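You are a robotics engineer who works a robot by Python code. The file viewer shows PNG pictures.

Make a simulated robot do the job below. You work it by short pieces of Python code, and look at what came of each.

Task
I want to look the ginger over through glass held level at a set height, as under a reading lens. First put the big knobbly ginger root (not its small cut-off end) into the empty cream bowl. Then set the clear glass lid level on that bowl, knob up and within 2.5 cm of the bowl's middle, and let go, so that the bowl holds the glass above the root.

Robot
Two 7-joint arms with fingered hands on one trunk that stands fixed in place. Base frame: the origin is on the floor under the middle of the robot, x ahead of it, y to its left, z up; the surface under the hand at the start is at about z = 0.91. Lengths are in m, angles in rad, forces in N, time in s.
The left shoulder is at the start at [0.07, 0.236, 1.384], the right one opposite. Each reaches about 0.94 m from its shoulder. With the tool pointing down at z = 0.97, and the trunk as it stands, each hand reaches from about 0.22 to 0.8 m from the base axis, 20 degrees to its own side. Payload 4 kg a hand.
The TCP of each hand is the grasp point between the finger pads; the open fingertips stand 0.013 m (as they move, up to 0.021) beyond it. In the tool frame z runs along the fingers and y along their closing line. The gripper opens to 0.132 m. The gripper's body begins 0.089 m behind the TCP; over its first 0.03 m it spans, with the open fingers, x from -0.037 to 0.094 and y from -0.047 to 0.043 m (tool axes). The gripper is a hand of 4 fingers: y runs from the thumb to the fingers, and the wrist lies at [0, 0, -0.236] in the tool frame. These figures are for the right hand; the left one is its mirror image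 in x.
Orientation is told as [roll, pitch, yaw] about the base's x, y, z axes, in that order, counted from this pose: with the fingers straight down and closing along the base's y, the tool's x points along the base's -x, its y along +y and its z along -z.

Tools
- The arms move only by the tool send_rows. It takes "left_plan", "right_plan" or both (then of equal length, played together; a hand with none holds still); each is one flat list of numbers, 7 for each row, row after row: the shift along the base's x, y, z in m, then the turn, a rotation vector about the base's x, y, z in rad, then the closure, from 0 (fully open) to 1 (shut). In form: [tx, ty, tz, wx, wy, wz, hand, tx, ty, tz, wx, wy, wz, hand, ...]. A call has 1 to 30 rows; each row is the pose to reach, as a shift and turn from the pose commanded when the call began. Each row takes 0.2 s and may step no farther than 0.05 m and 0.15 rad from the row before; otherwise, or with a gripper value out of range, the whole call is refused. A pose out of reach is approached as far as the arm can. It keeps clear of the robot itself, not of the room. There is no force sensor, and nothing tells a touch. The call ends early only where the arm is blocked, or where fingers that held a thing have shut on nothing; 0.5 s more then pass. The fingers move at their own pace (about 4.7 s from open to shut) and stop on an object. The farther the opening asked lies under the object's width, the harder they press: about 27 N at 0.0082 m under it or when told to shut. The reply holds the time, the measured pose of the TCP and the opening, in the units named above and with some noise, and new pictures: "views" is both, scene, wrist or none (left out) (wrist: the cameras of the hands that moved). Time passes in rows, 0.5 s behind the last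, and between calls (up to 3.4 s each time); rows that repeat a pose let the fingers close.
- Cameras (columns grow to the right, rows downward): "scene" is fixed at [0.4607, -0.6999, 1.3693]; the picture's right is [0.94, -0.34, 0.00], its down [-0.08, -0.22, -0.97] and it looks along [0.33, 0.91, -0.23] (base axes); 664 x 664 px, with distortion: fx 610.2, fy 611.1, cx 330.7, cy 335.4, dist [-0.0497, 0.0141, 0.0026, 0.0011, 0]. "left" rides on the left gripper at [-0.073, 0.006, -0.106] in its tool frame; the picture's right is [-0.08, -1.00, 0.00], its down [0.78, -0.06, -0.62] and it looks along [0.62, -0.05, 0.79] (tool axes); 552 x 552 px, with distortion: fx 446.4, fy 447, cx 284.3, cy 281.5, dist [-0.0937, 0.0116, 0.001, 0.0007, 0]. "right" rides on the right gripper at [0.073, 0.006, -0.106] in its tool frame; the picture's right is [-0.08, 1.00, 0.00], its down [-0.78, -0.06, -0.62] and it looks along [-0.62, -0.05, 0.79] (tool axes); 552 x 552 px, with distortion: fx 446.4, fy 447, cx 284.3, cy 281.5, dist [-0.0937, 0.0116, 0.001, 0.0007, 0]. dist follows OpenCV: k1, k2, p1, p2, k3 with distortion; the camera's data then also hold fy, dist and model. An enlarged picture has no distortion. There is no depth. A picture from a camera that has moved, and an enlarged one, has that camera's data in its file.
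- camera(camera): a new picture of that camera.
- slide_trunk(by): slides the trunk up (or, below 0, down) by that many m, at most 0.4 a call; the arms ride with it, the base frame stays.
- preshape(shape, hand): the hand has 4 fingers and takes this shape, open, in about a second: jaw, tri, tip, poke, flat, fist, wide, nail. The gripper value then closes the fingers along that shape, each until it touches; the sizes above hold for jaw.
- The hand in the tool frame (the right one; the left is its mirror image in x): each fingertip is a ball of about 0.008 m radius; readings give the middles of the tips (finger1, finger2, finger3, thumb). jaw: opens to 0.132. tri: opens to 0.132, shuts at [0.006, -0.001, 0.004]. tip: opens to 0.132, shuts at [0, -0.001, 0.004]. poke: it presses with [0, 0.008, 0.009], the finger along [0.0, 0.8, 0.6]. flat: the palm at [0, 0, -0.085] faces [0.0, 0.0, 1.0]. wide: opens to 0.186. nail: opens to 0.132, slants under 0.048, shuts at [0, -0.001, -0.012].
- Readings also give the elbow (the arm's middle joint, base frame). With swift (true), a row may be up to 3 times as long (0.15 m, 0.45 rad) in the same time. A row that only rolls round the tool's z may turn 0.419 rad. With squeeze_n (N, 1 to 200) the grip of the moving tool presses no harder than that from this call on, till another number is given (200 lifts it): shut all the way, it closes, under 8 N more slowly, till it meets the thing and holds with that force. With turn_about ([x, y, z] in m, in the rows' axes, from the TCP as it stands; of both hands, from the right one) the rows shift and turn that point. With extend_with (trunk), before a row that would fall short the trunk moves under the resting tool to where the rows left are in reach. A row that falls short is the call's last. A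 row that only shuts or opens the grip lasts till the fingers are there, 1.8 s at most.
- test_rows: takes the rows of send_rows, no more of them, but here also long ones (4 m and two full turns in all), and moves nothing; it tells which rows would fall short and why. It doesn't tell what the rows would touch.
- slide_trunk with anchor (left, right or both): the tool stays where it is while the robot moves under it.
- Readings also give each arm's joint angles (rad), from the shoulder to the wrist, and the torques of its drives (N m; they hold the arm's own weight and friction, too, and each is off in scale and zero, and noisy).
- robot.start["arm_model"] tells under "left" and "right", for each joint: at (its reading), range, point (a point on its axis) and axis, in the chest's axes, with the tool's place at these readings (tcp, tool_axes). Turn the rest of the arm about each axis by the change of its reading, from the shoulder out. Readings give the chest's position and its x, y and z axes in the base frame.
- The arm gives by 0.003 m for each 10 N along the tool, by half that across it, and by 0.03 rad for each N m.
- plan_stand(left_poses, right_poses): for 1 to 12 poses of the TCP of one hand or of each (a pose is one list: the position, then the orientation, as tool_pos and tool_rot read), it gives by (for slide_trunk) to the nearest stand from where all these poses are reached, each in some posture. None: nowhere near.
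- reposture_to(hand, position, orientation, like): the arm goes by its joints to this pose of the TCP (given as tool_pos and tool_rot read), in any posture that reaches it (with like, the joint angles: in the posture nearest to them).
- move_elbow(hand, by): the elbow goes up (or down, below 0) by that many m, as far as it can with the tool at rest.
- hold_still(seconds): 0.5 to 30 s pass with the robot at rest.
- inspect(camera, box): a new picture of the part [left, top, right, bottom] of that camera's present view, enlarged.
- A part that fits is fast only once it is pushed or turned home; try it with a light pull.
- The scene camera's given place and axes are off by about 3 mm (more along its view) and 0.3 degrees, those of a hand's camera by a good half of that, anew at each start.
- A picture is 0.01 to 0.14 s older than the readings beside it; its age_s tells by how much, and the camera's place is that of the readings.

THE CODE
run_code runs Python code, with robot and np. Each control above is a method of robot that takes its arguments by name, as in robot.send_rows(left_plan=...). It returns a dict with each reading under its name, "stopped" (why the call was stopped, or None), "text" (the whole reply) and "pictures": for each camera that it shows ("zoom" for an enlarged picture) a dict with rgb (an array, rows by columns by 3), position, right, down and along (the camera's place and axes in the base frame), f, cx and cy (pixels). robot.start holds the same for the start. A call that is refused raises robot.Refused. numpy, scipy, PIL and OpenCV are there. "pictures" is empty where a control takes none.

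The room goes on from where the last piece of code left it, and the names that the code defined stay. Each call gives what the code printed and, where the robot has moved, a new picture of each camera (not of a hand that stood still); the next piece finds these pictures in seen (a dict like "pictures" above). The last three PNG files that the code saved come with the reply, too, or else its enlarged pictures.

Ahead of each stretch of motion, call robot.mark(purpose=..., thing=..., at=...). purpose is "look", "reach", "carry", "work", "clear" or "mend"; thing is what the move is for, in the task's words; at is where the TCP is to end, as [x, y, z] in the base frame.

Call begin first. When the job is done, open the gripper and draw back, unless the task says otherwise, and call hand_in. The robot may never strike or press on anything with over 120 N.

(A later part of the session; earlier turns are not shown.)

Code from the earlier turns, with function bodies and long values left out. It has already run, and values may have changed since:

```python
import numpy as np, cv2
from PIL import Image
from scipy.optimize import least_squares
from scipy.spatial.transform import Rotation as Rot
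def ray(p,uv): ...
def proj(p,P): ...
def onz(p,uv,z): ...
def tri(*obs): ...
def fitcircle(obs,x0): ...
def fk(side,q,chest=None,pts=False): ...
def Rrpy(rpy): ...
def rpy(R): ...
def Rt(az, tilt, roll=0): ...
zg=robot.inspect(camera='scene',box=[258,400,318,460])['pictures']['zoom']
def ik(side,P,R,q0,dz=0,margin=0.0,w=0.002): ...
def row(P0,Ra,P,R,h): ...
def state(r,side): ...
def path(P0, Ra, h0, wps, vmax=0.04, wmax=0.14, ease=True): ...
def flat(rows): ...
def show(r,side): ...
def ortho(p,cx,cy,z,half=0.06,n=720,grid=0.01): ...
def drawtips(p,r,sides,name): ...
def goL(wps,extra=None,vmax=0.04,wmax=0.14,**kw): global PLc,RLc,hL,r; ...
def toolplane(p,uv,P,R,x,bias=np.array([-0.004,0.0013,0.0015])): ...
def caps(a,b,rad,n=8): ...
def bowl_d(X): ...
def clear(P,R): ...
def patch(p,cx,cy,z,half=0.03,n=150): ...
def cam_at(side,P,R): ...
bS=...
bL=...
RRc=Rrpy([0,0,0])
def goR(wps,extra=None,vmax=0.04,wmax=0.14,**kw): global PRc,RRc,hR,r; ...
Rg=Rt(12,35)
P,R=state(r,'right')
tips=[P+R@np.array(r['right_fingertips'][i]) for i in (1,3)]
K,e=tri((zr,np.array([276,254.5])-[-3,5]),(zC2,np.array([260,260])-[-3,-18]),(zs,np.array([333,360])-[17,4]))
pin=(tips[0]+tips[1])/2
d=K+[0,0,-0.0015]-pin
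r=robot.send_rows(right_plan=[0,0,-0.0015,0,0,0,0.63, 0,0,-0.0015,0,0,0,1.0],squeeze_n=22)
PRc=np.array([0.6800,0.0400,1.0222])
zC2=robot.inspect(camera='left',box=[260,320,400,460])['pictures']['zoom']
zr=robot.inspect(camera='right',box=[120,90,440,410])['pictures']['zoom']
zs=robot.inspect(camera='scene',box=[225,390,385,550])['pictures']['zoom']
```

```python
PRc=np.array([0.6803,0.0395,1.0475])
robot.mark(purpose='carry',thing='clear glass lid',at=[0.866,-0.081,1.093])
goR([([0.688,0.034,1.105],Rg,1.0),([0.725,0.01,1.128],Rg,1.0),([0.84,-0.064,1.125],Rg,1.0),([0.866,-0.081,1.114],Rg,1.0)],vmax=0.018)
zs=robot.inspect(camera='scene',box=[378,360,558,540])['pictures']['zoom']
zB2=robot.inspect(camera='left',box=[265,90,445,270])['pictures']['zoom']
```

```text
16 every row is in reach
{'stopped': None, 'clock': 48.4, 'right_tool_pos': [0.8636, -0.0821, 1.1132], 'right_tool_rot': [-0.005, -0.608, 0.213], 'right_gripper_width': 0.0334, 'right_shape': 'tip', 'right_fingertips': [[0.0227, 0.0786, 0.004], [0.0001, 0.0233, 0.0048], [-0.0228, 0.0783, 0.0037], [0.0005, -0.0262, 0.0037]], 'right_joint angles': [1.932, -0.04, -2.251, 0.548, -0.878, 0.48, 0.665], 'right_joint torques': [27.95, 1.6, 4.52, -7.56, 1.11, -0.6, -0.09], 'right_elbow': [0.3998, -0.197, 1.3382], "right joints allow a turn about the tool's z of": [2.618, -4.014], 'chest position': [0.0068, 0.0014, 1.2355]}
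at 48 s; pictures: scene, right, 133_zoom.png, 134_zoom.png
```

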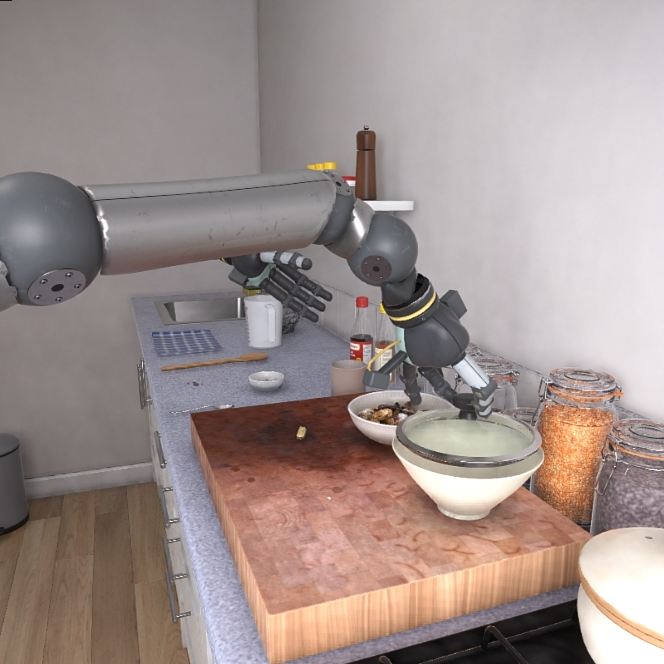

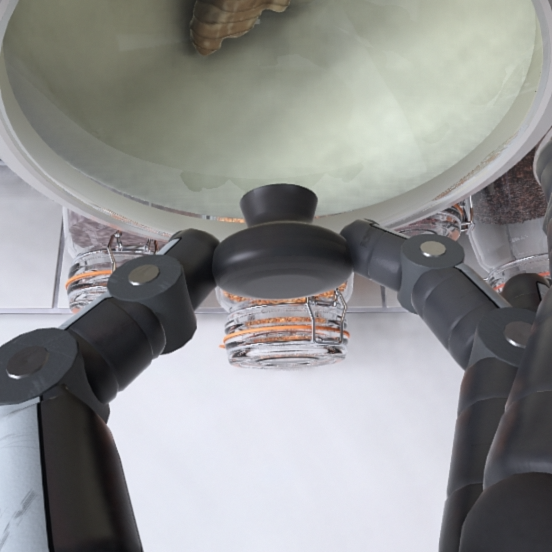

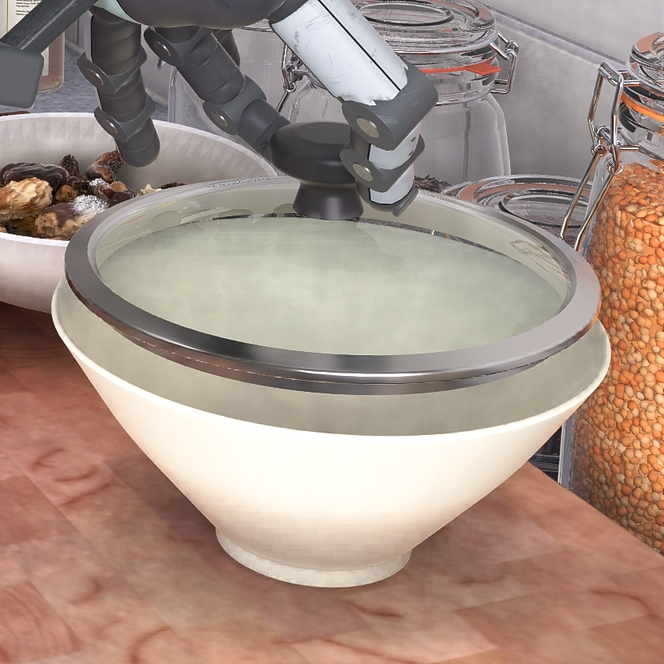

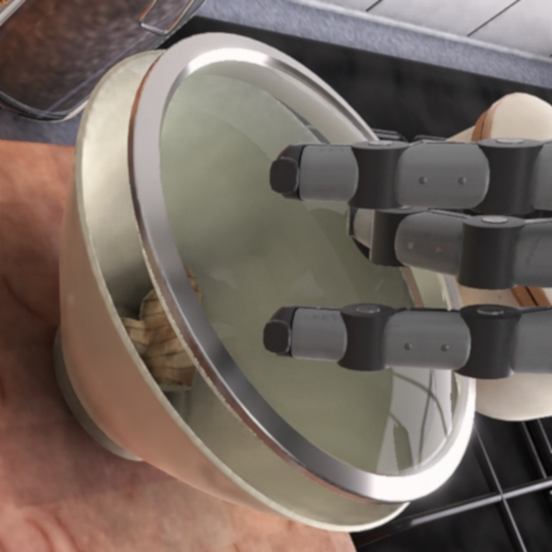

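```python
def circ_res(p,pts,c,n,rad,off=np.zeros(3)):
    n=n/np.linalg.norm(n);u=np.cross([0,1,0],n);u/=np.linalg.norm(u);v=np.cross(n,u)
    a=np.linspace(0,2*np.pi,1441);C=proj(p,c+off+rad*(np.cos(a)[:,None]*u+np.sin(a)[:,None]*v))
    out=[]
    for q in np.array(pts,float):
        i=np.argmin(((C[:-1]-q)**2).sum(1));t=C[i+1]-C[i];t/=np.linalg.norm(t);e=q-C[i];out.append(t[0]*e[1]-t[1]*e[0])
    return np.array(out)
Bc=np.array([0.8706,-0.0805,1.0549]);up=np.array([0,0,1.])
def camoff(p,pts):
    s=least_squares(lambda o:np.r_[circ_res(p,pts,Bc,up,0.095,o),o*200],np.zeros(3),diff_step=None,x_scale=0.001);return s.x,np.round(s.fun,1)
oS,e=camoff(*bS);print(oS,e)
oL0,e=camoff(*bL);print(oL0,e)
oL,e=camoff(zB2,[(160,49),(120,62),(90,100),(76,160),(84,230),(112,315),(160,395),(220,468),(285,516),(345,533),(390,521)]);print(oL,e)
lidS=[(66,262),(85,224),(130,200),(200,183),(270,176),(450,195),(520,219),(575,253),(600,298),(570,340),(500,366),(400,378),(300,372),(200,352),(130,326),(85,298)]
lidL=[(215,32),(170,50),(140,100),(133,160),(147,245),(185,335),(240,415),(310,476),(390,503),(440,485),(470,437),(476,390),(370,130),(320,80),(265,45)]
def fitlid(obs,x0):
    s=least_squares(lambda x:np.concatenate([circ_res(p,pts,x[:3],np.array([x[3],x[4],1]),x[5],o) for p,pts,o in obs]),x0,x_scale=0.001)
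    print('offset from bowl',s.x[:3]-Bc,'tilt deg',np.degrees(s.x[3:5]),'rad',s.x[5],np.round(s.fun,1));return s.x
x=fitlid([(zs,lidS,oS),(zB2,lidL,oL)],[0.87,-0.08,1.075,0,0,0.09])
def drawc(p,x,o,name):
    im=cv2.resize(p['rgb'],None,fx=1.5,fy=1.5,interpolation=cv2.INTER_CUBIC)
    for c,n,rad,col in ((x[:3],np.array([x[3],x[4],1]),x[5],(255,0,0)),(Bc,up,0.095,(0,0,255))):
        n=n/np.linalg.norm(n);u=np.cross([0,1,0],n);u/=np.linalg.norm(u);v=np.cross(n,u)
        a=np.linspace(0,2*np.pi,90);C=proj(p,c+o+rad*(np.cos(a)[:,None]*u+np.sin(a)[:,None]*v))
        for q in C: cv2.circle(im,(int(q[0]*1.5+.75),int(q[1]*1.5+.75)),1,col,-1)
    Image.fromarray(im).save(name)
drawc(zs,x,oS,'a.png');drawc(zB2,x,oL,'b.png')
```

```text
[ 0.002   0.0033 -0.0017] [-0.8 -0.2  0.1 -0.4  0.5 -0.2  1.1 -0.3 -0.6 -0.7  0.1  0.5  0.8  0.5
  0.4  0.7 -0.3]
[0.0001 0.0009 0.0008] [-0.4 -1.2  0.9  1.5 -0.1 -0.5  0.7 -0.3 -1.2  0.5  0.8  1.3  1.8 -1.4
  0.   0.2  0.2]
[0.0002 0.0007 0.0007] [ 0.3 -0.1 -0.7  1.1  0.2  0.5 -2.1 -0.2  1.   0.8 -0.8  0.   0.1  0.1]
offset from bowl [-0.0014 -0.0014  0.0191] tilt deg [-0.7416  0.7711] rad 0.09009423520700353 [-1.7 -0.   0.5  1.1  2.6  2.5  1.1 -0.5  0.5  2.1  1.6  1.7 -0.4 -1.9
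 -2.4 -1.  -0.2 -3.4 -2.7 -0.3  2.2  3.1  3.4  1.4 -1.1 -1.9  1.   1.7
  0.3 -0.4 -0.9]
at 48 s; pictures: a.png, b.png
```

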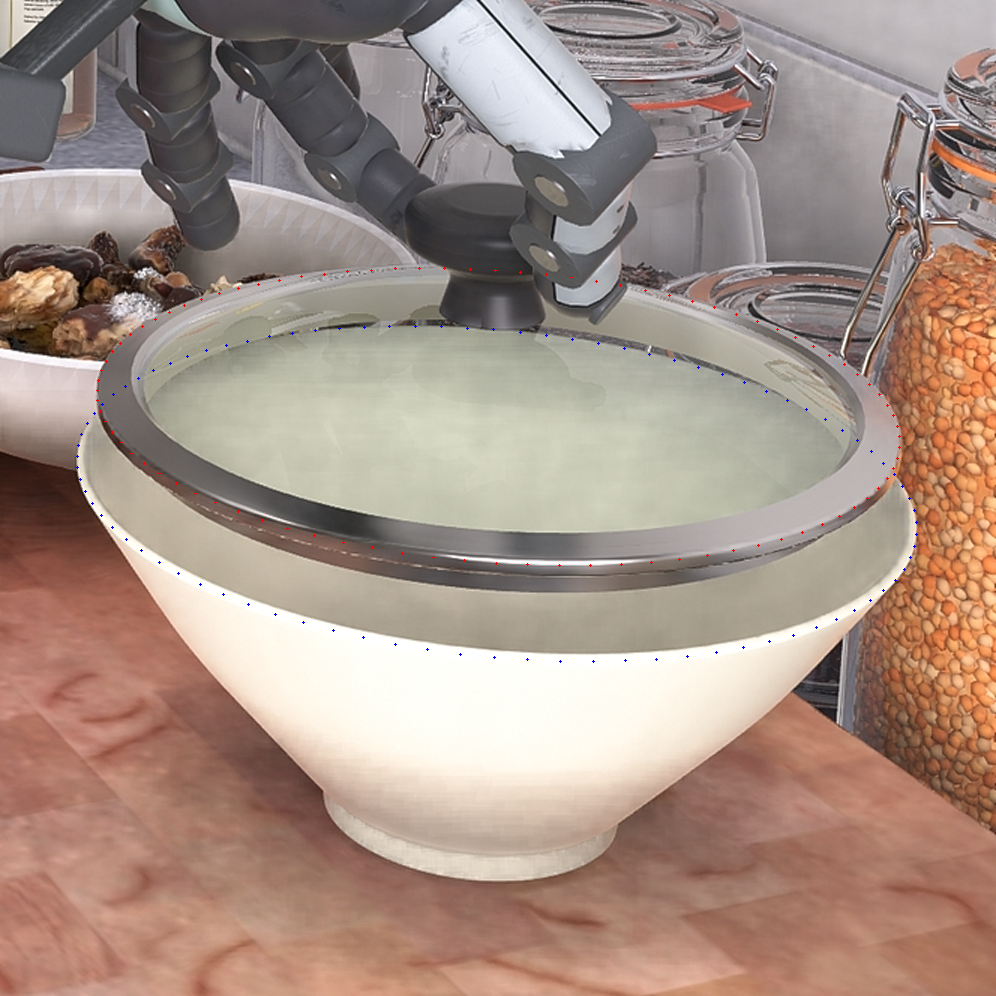

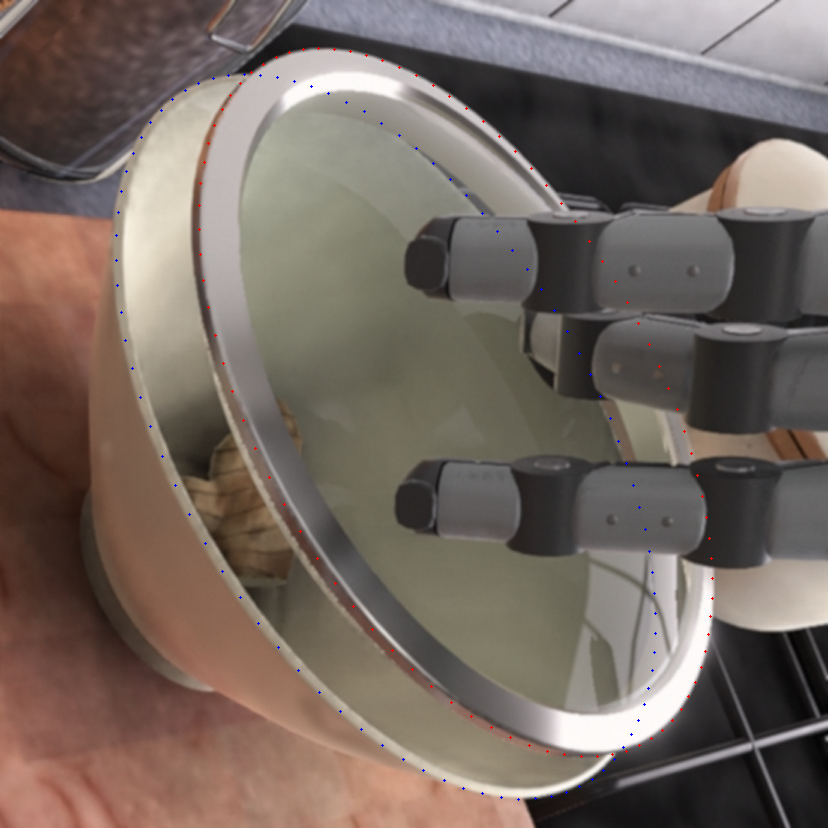

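```python
PRc=np.array([0.8645,-0.082,1.1135])
dR=Rot.from_rotvec([0.0125,0.012,0]).as_matrix()
lc_=x[:3].copy();tgt=Bc+[0,0,-0.001]
Pn=tgt+dR@(PRc-lc_);Rn=dR@RRc;print(Pn-PRc)
robot.mark(purpose='carry',thing='clear glass lid',at=list(map(float,Pn)))
goR([(Pn+[0,0,0.01],Rn,1.0),(Pn,Rn,1.0)],vmax=0.004)
zs=robot.inspect(camera='scene',box=[378,360,558,540])['pictures']['zoom']
zB2=robot.inspect(camera='left',box=[265,90,445,270])['pictures']['zoom']
xe=np.r_[tgt,0,0,0.09];drawc(zs,xe,oS,'a.png');drawc(zB2,xe,oL,'b.png')
```

```text
[ 0.0019  0.0009 -0.0201]
6 every row is in reach
{'stopped': None, 'clock': 49.9, 'right_tool_pos': [0.8673, -0.0806, 1.0963], 'right_tool_rot': [0.017, -0.605, 0.199], 'right_gripper_width': 0.0334, 'right_shape': 'tip', 'right_fingertips': [[0.0227, 0.0786, 0.004], [0.0004, 0.0241, 0.0052], [-0.0228, 0.0783, 0.0037], [0.0005, -0.0262, 0.0037]], 'right_joint angles': [1.895, -0.037, -2.241, 0.532, -0.859, 0.473, 0.665], 'right_joint torques': [23.74, 2.32, 3.69, -5.55, 0.26, -0.12, -0.08], 'right_elbow': [0.4051, -0.1986, 1.3289], "right joints allow a turn about the tool's z of": [2.443, -4.014], 'chest position': [0.0059, 0.0017, 1.2328]}
at 50 s; pictures: scene, right, a.png, b.png
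```

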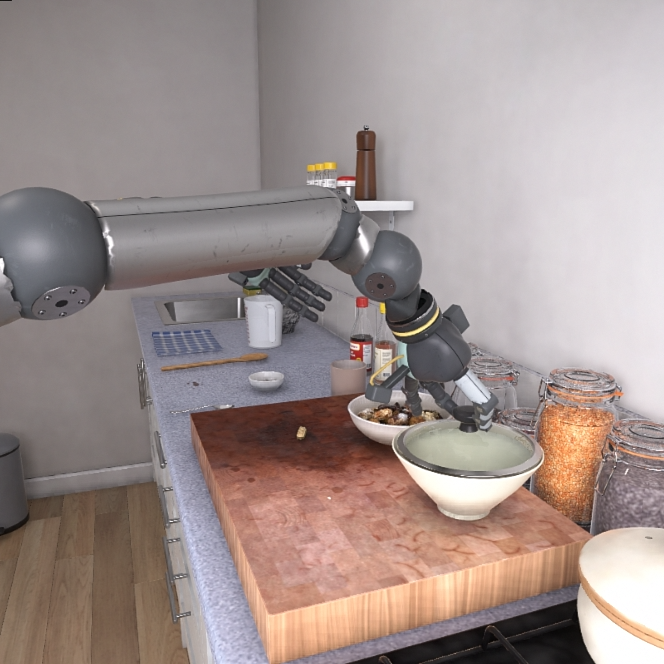

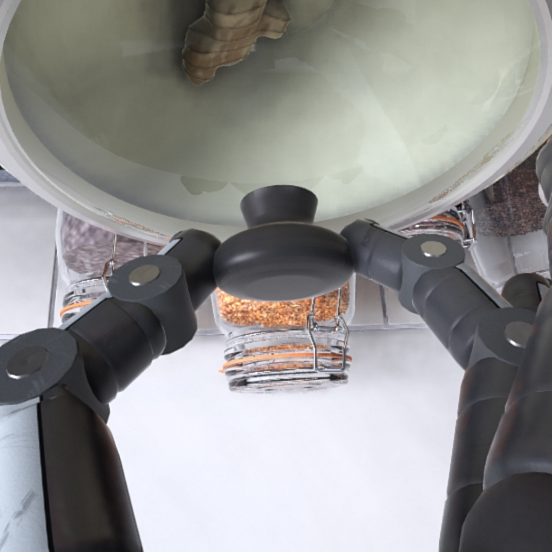

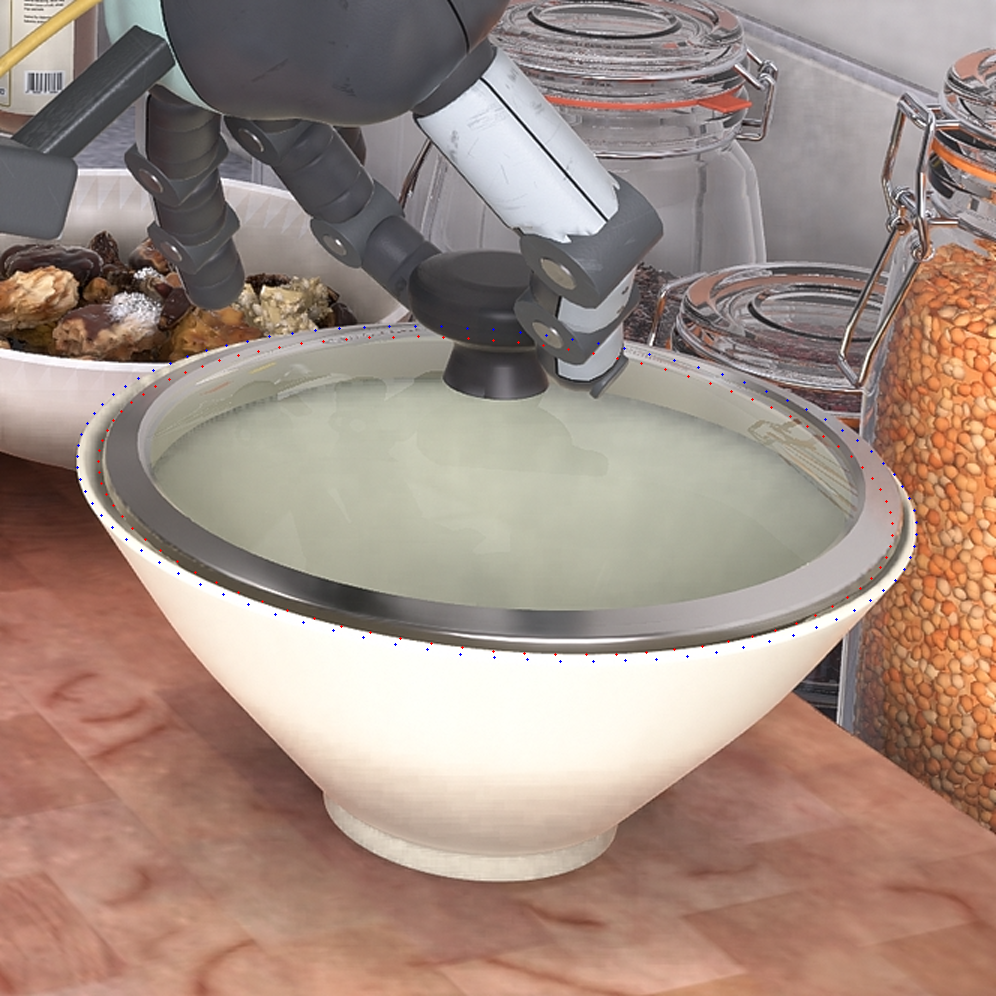

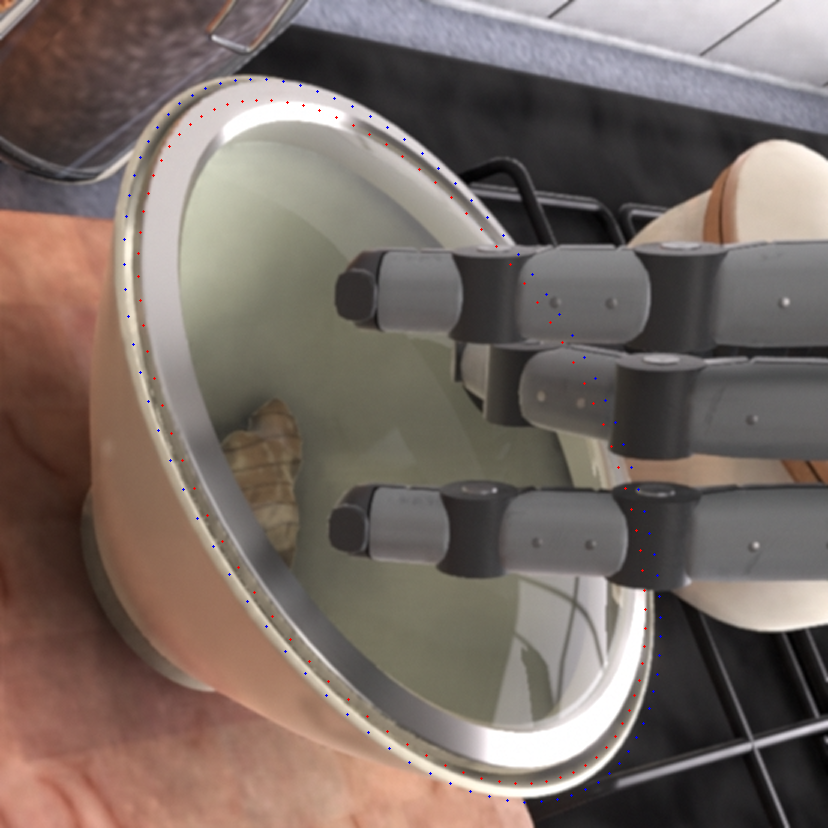

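```python
sc15=lambda pts:[((a-.75)/1.5,(b-.75)/1.5) for a,b in pts]
oL,e=camoff(zB2,sc15([(240,74),(180,93),(135,148),(115,235),(127,345),(168,470),(240,590),(330,700),(428,773),(520,798),(590,778),(635,725),(655,640)]));print(oL,e)
lidS=sc15([(104,455),(135,398),(200,362),(300,336),(400,326),(680,358),(780,392),(865,448),(903,515),(860,580),(750,627),(600,644),(450,634),(300,598),(200,558),(130,508)])
lidL=sc15([(260,82),(195,103),(152,170),(140,255),(160,380),(218,515),(300,632),(405,727),(520,768),(595,743),(640,670),(648,600),(500,232),(420,152),(340,102)])
x=fitlid([(zs,lidS,oS),(zB2,lidL,oL)],[0.87,-0.08,1.056,0,0,0.09])
drawc(zs,x,oS,'a.png');drawc(zB2,x,oL,'b.png')
```

```text
[0.0018 0.0021 0.0004] [-0.2 -0.2 -0.   0.9  0.2  0.6 -2.2 -0.3  1.1  0.4 -0.6 -0.1  0.3  0.4
  0.4  0.1]
offset from bowl [ 0.0015 -0.0007  0.0019] tilt deg [-0.3331  0.0662] rad 0.0898995788529784 [ 1.5 -0.5 -1.1 -0.6  0.5  1.2  2.   0.3  1.  -1.   0.8  1.1  0.4 -1.8
 -1.   0.4 -0.5  0.1 -0.7  0.1  0.7  0.1 -0.4  0.2 -0.  -0.7  0.4  0.3
 -0.3 -1.  -1.5]
at 50 s; pictures: a.png, b.png
```

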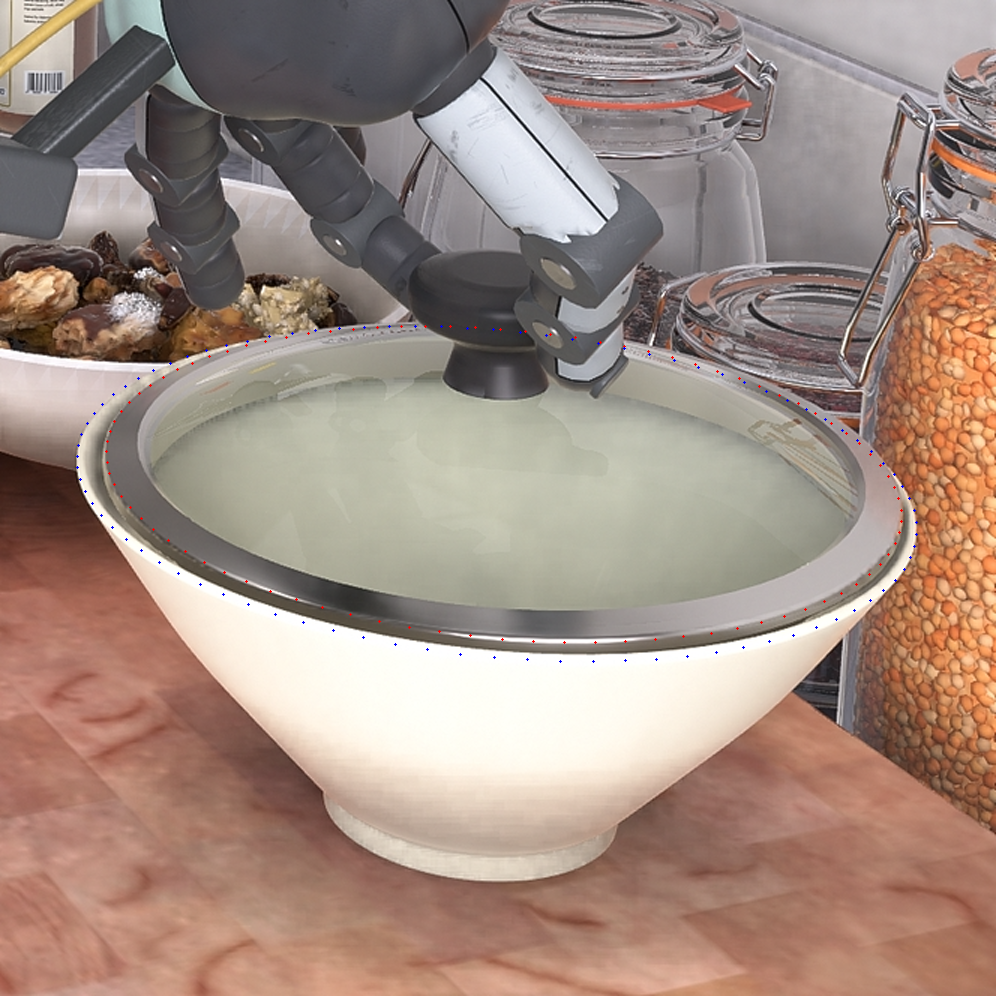

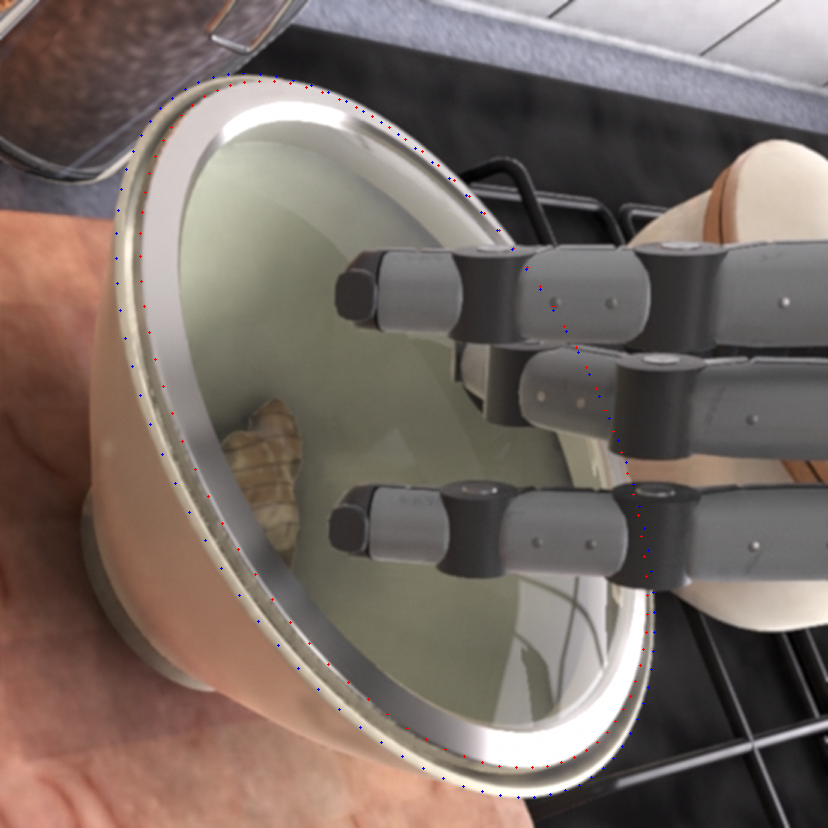

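```python
d=[-0.0013,0.0006,0.0]
robot.mark(purpose='clear',thing='clear glass lid',at=list(map(float,PRc+d)))
r=robot.send_rows(right_plan=d+[0,0,0,1.0]+d+[0,0,0,0.5]);show(r,'right');PRc=PRc+d;hR=0.5
zs=robot.inspect(camera='scene',box=[378,360,558,540])['pictures']['zoom']
zB2=robot.inspect(camera='left',box=[265,90,445,270])['pictures']['zoom']
xe=np.r_[Bc+[0,0,0.001],0,0,0.09];drawc(zs,xe,oS,'a.png');drawc(zB2,xe,oL,'b.png')
```

```text
{'stopped': None, 'clock': 51.9, 'right_tool_pos': [0.8666, -0.0798, 1.0938], 'right_tool_rot': [0.017, -0.599, 0.198], 'right_gripper_width': 0.0648, 'right_shape': 'tip', 'right_fingertips': [[0.023, 0.1011, -0.0096], [-0.0005, 0.0415, 0.0051], [-0.0226, 0.1008, -0.0108], [0.0005, -0.0422, 0.0032]], 'right_joint angles': [1.895, -0.033, -2.236, 0.543, -0.86, 0.466, 0.667], 'right_joint torques': [26.09, 1.64, 3.8, -6.36, 0.74, -0.45, -0.09], 'right_elbow': [0.4042, -0.2013, 1.3265], "right joints allow a turn about the tool's z of": [2.443, -4.014], 'chest position': [0.0061, 0.0014, 1.2326]}
at 52 s; pictures: scene, right, a.png, b.png
```

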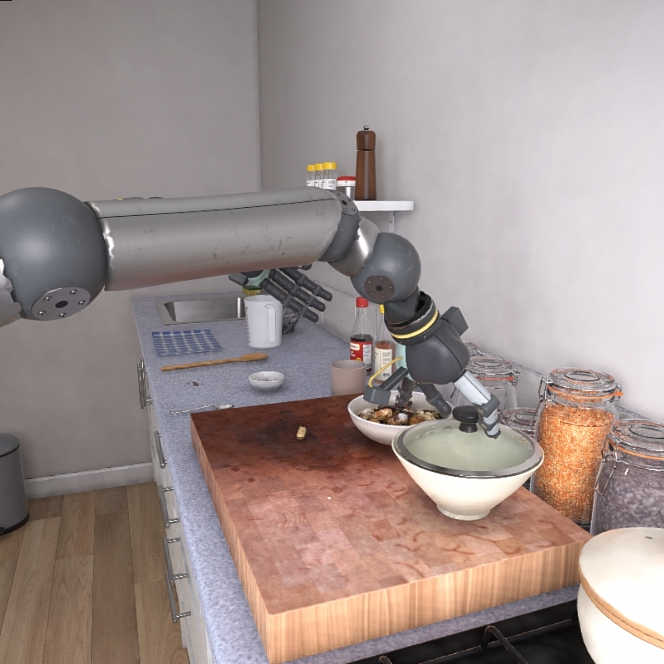

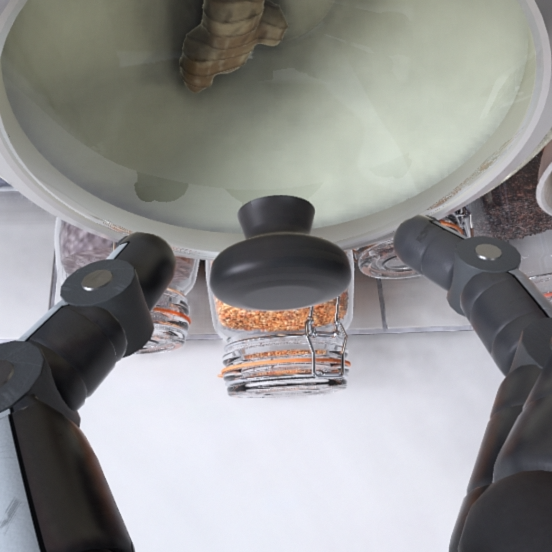

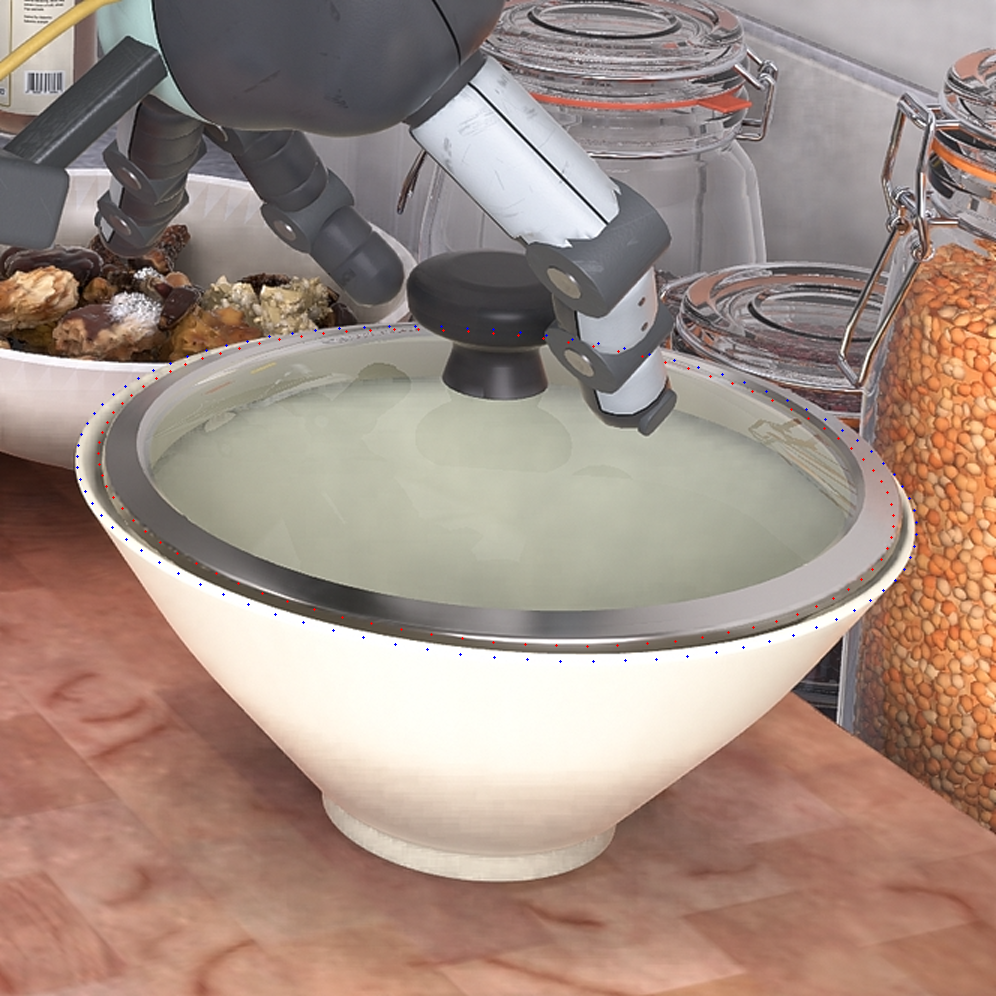

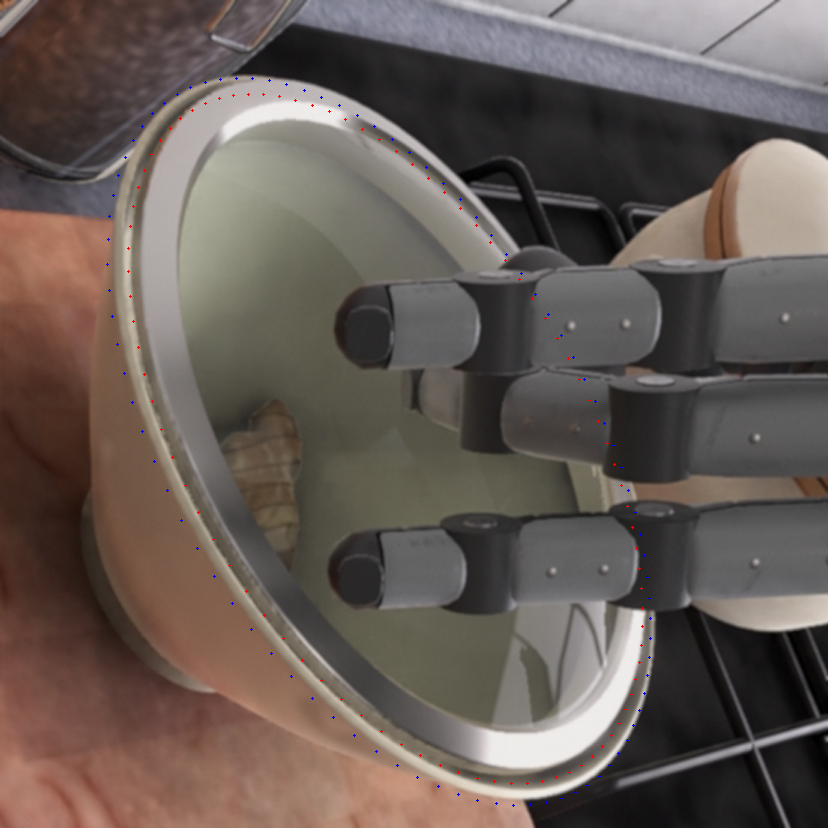

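```python
Pend=np.array([0.71,-0.135,1.2])
robot.mark(purpose='clear',thing='clear glass lid',at=list(map(float,Pend)))
goR([(PRc-0.045*RRc[:,2],RRc,0.3),(Pend,RRc,0.0)],vmax=0.025)
zs=robot.inspect(camera='scene',box=[378,360,558,540])['pictures']['zoom']
zB2=robot.inspect(camera='left',box=[265,90,445,270])['pictures']['zoom']
zg3=robot.inspect(camera='scene',box=[258,400,318,460])['pictures']['zoom']
drawc(zs,x,oS,'a.png');Image.fromarray(zB2['rgb']).save('b.png');Image.fromarray(np.hstack([zg['rgb'],zg3['rgb']])).save('c.png')
```

```text
9 every row is in reach
{'stopped': None, 'clock': 54.8, 'right_tool_pos': [0.7104, -0.1353, 1.2027], 'right_tool_rot': [0.017, -0.599, 0.196], 'right_gripper_width': 0.1317, 'right_shape': 'tip', 'right_fingertips': [[0.0228, 0.1018, -0.0114], [0.0002, 0.0743, 0.0053], [-0.0229, 0.1016, -0.0118], [-0.0001, -0.0754, 0.0047]], 'right_joint angles': [2.285, 0.471, -1.998, 1.485, -1.096, 0.208, 0.873], 'right_joint torques': [19.6, -1.14, 8.66, -5.53, 0.71, -0.48, -0.14], 'right_elbow': [0.323, -0.3681, 1.432], "right joints allow a turn about the tool's z of": [2.269, -4.189], 'chest position': [0.0048, 0.0016, 1.235]}
at 55 s; pictures: scene, right, a.png, b.png, c.png
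```

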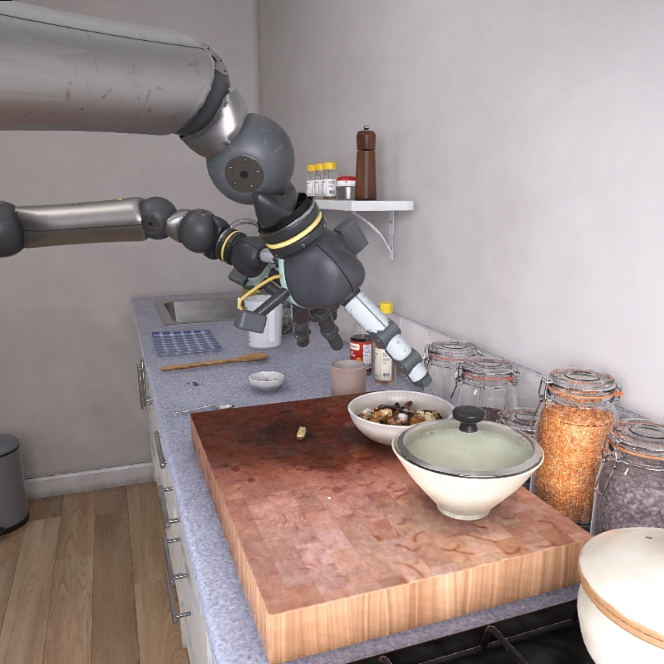

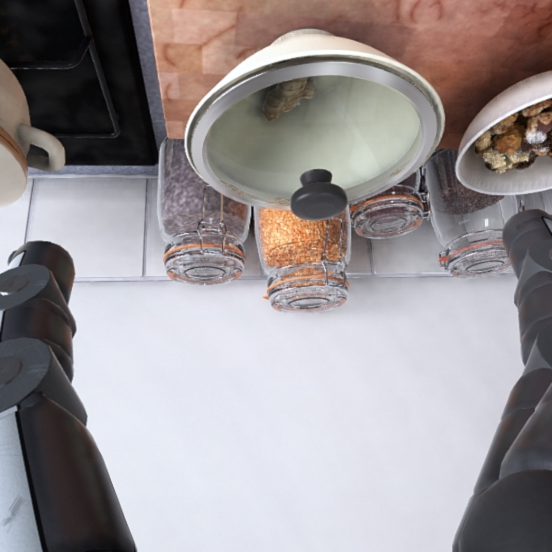

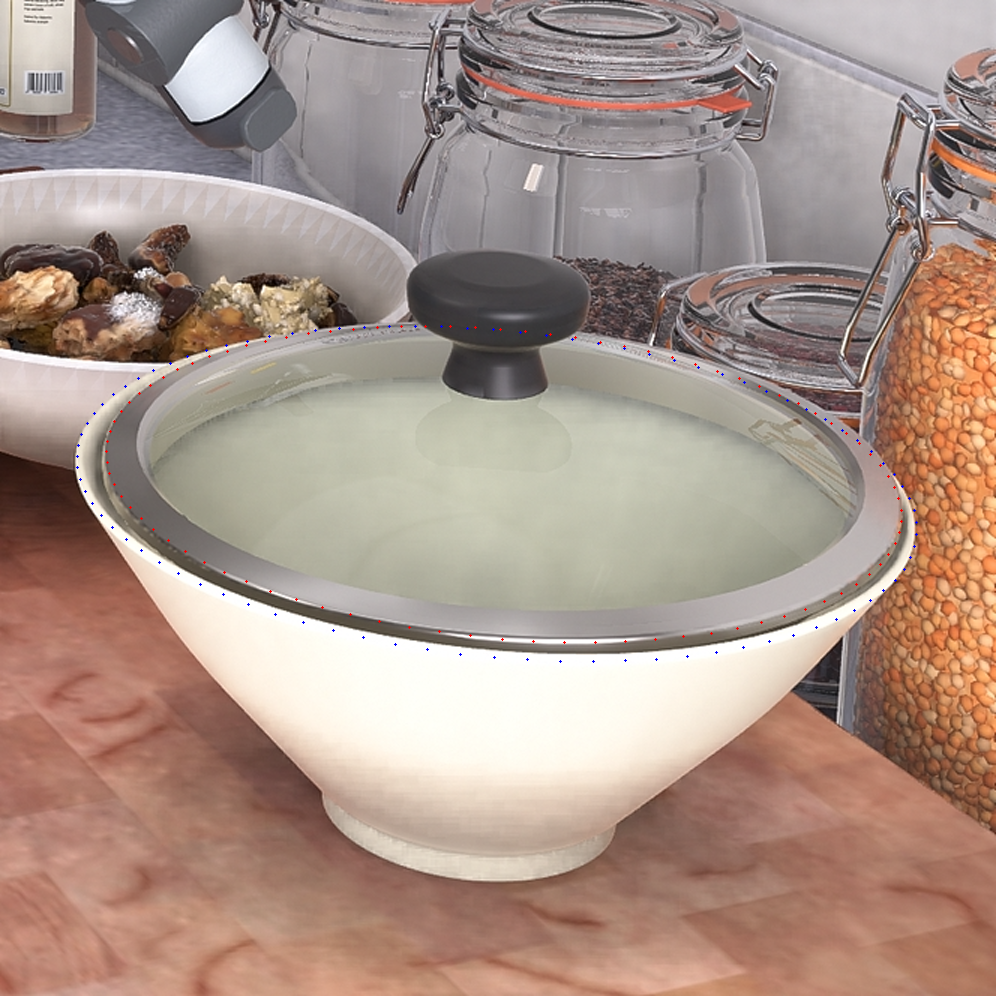

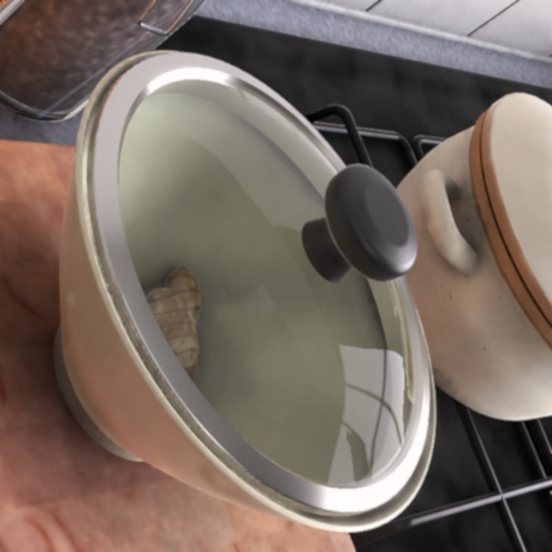

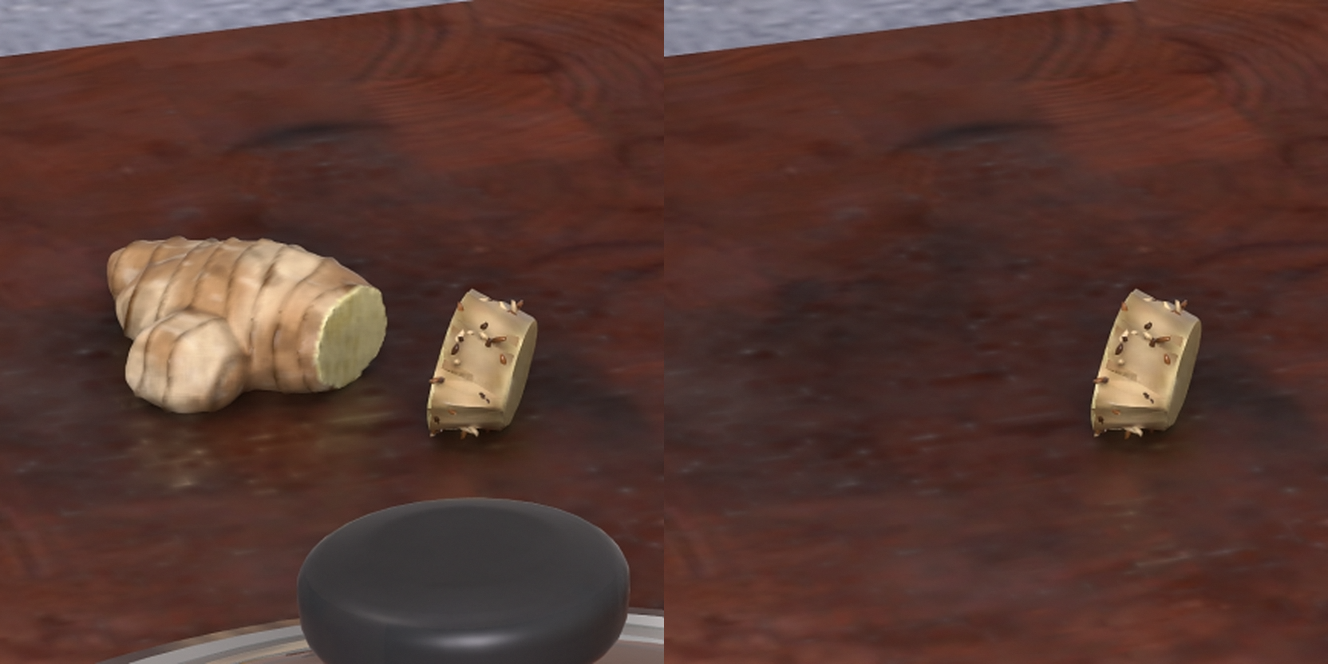

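Request:
hand_in()

```text
Handed in.
```

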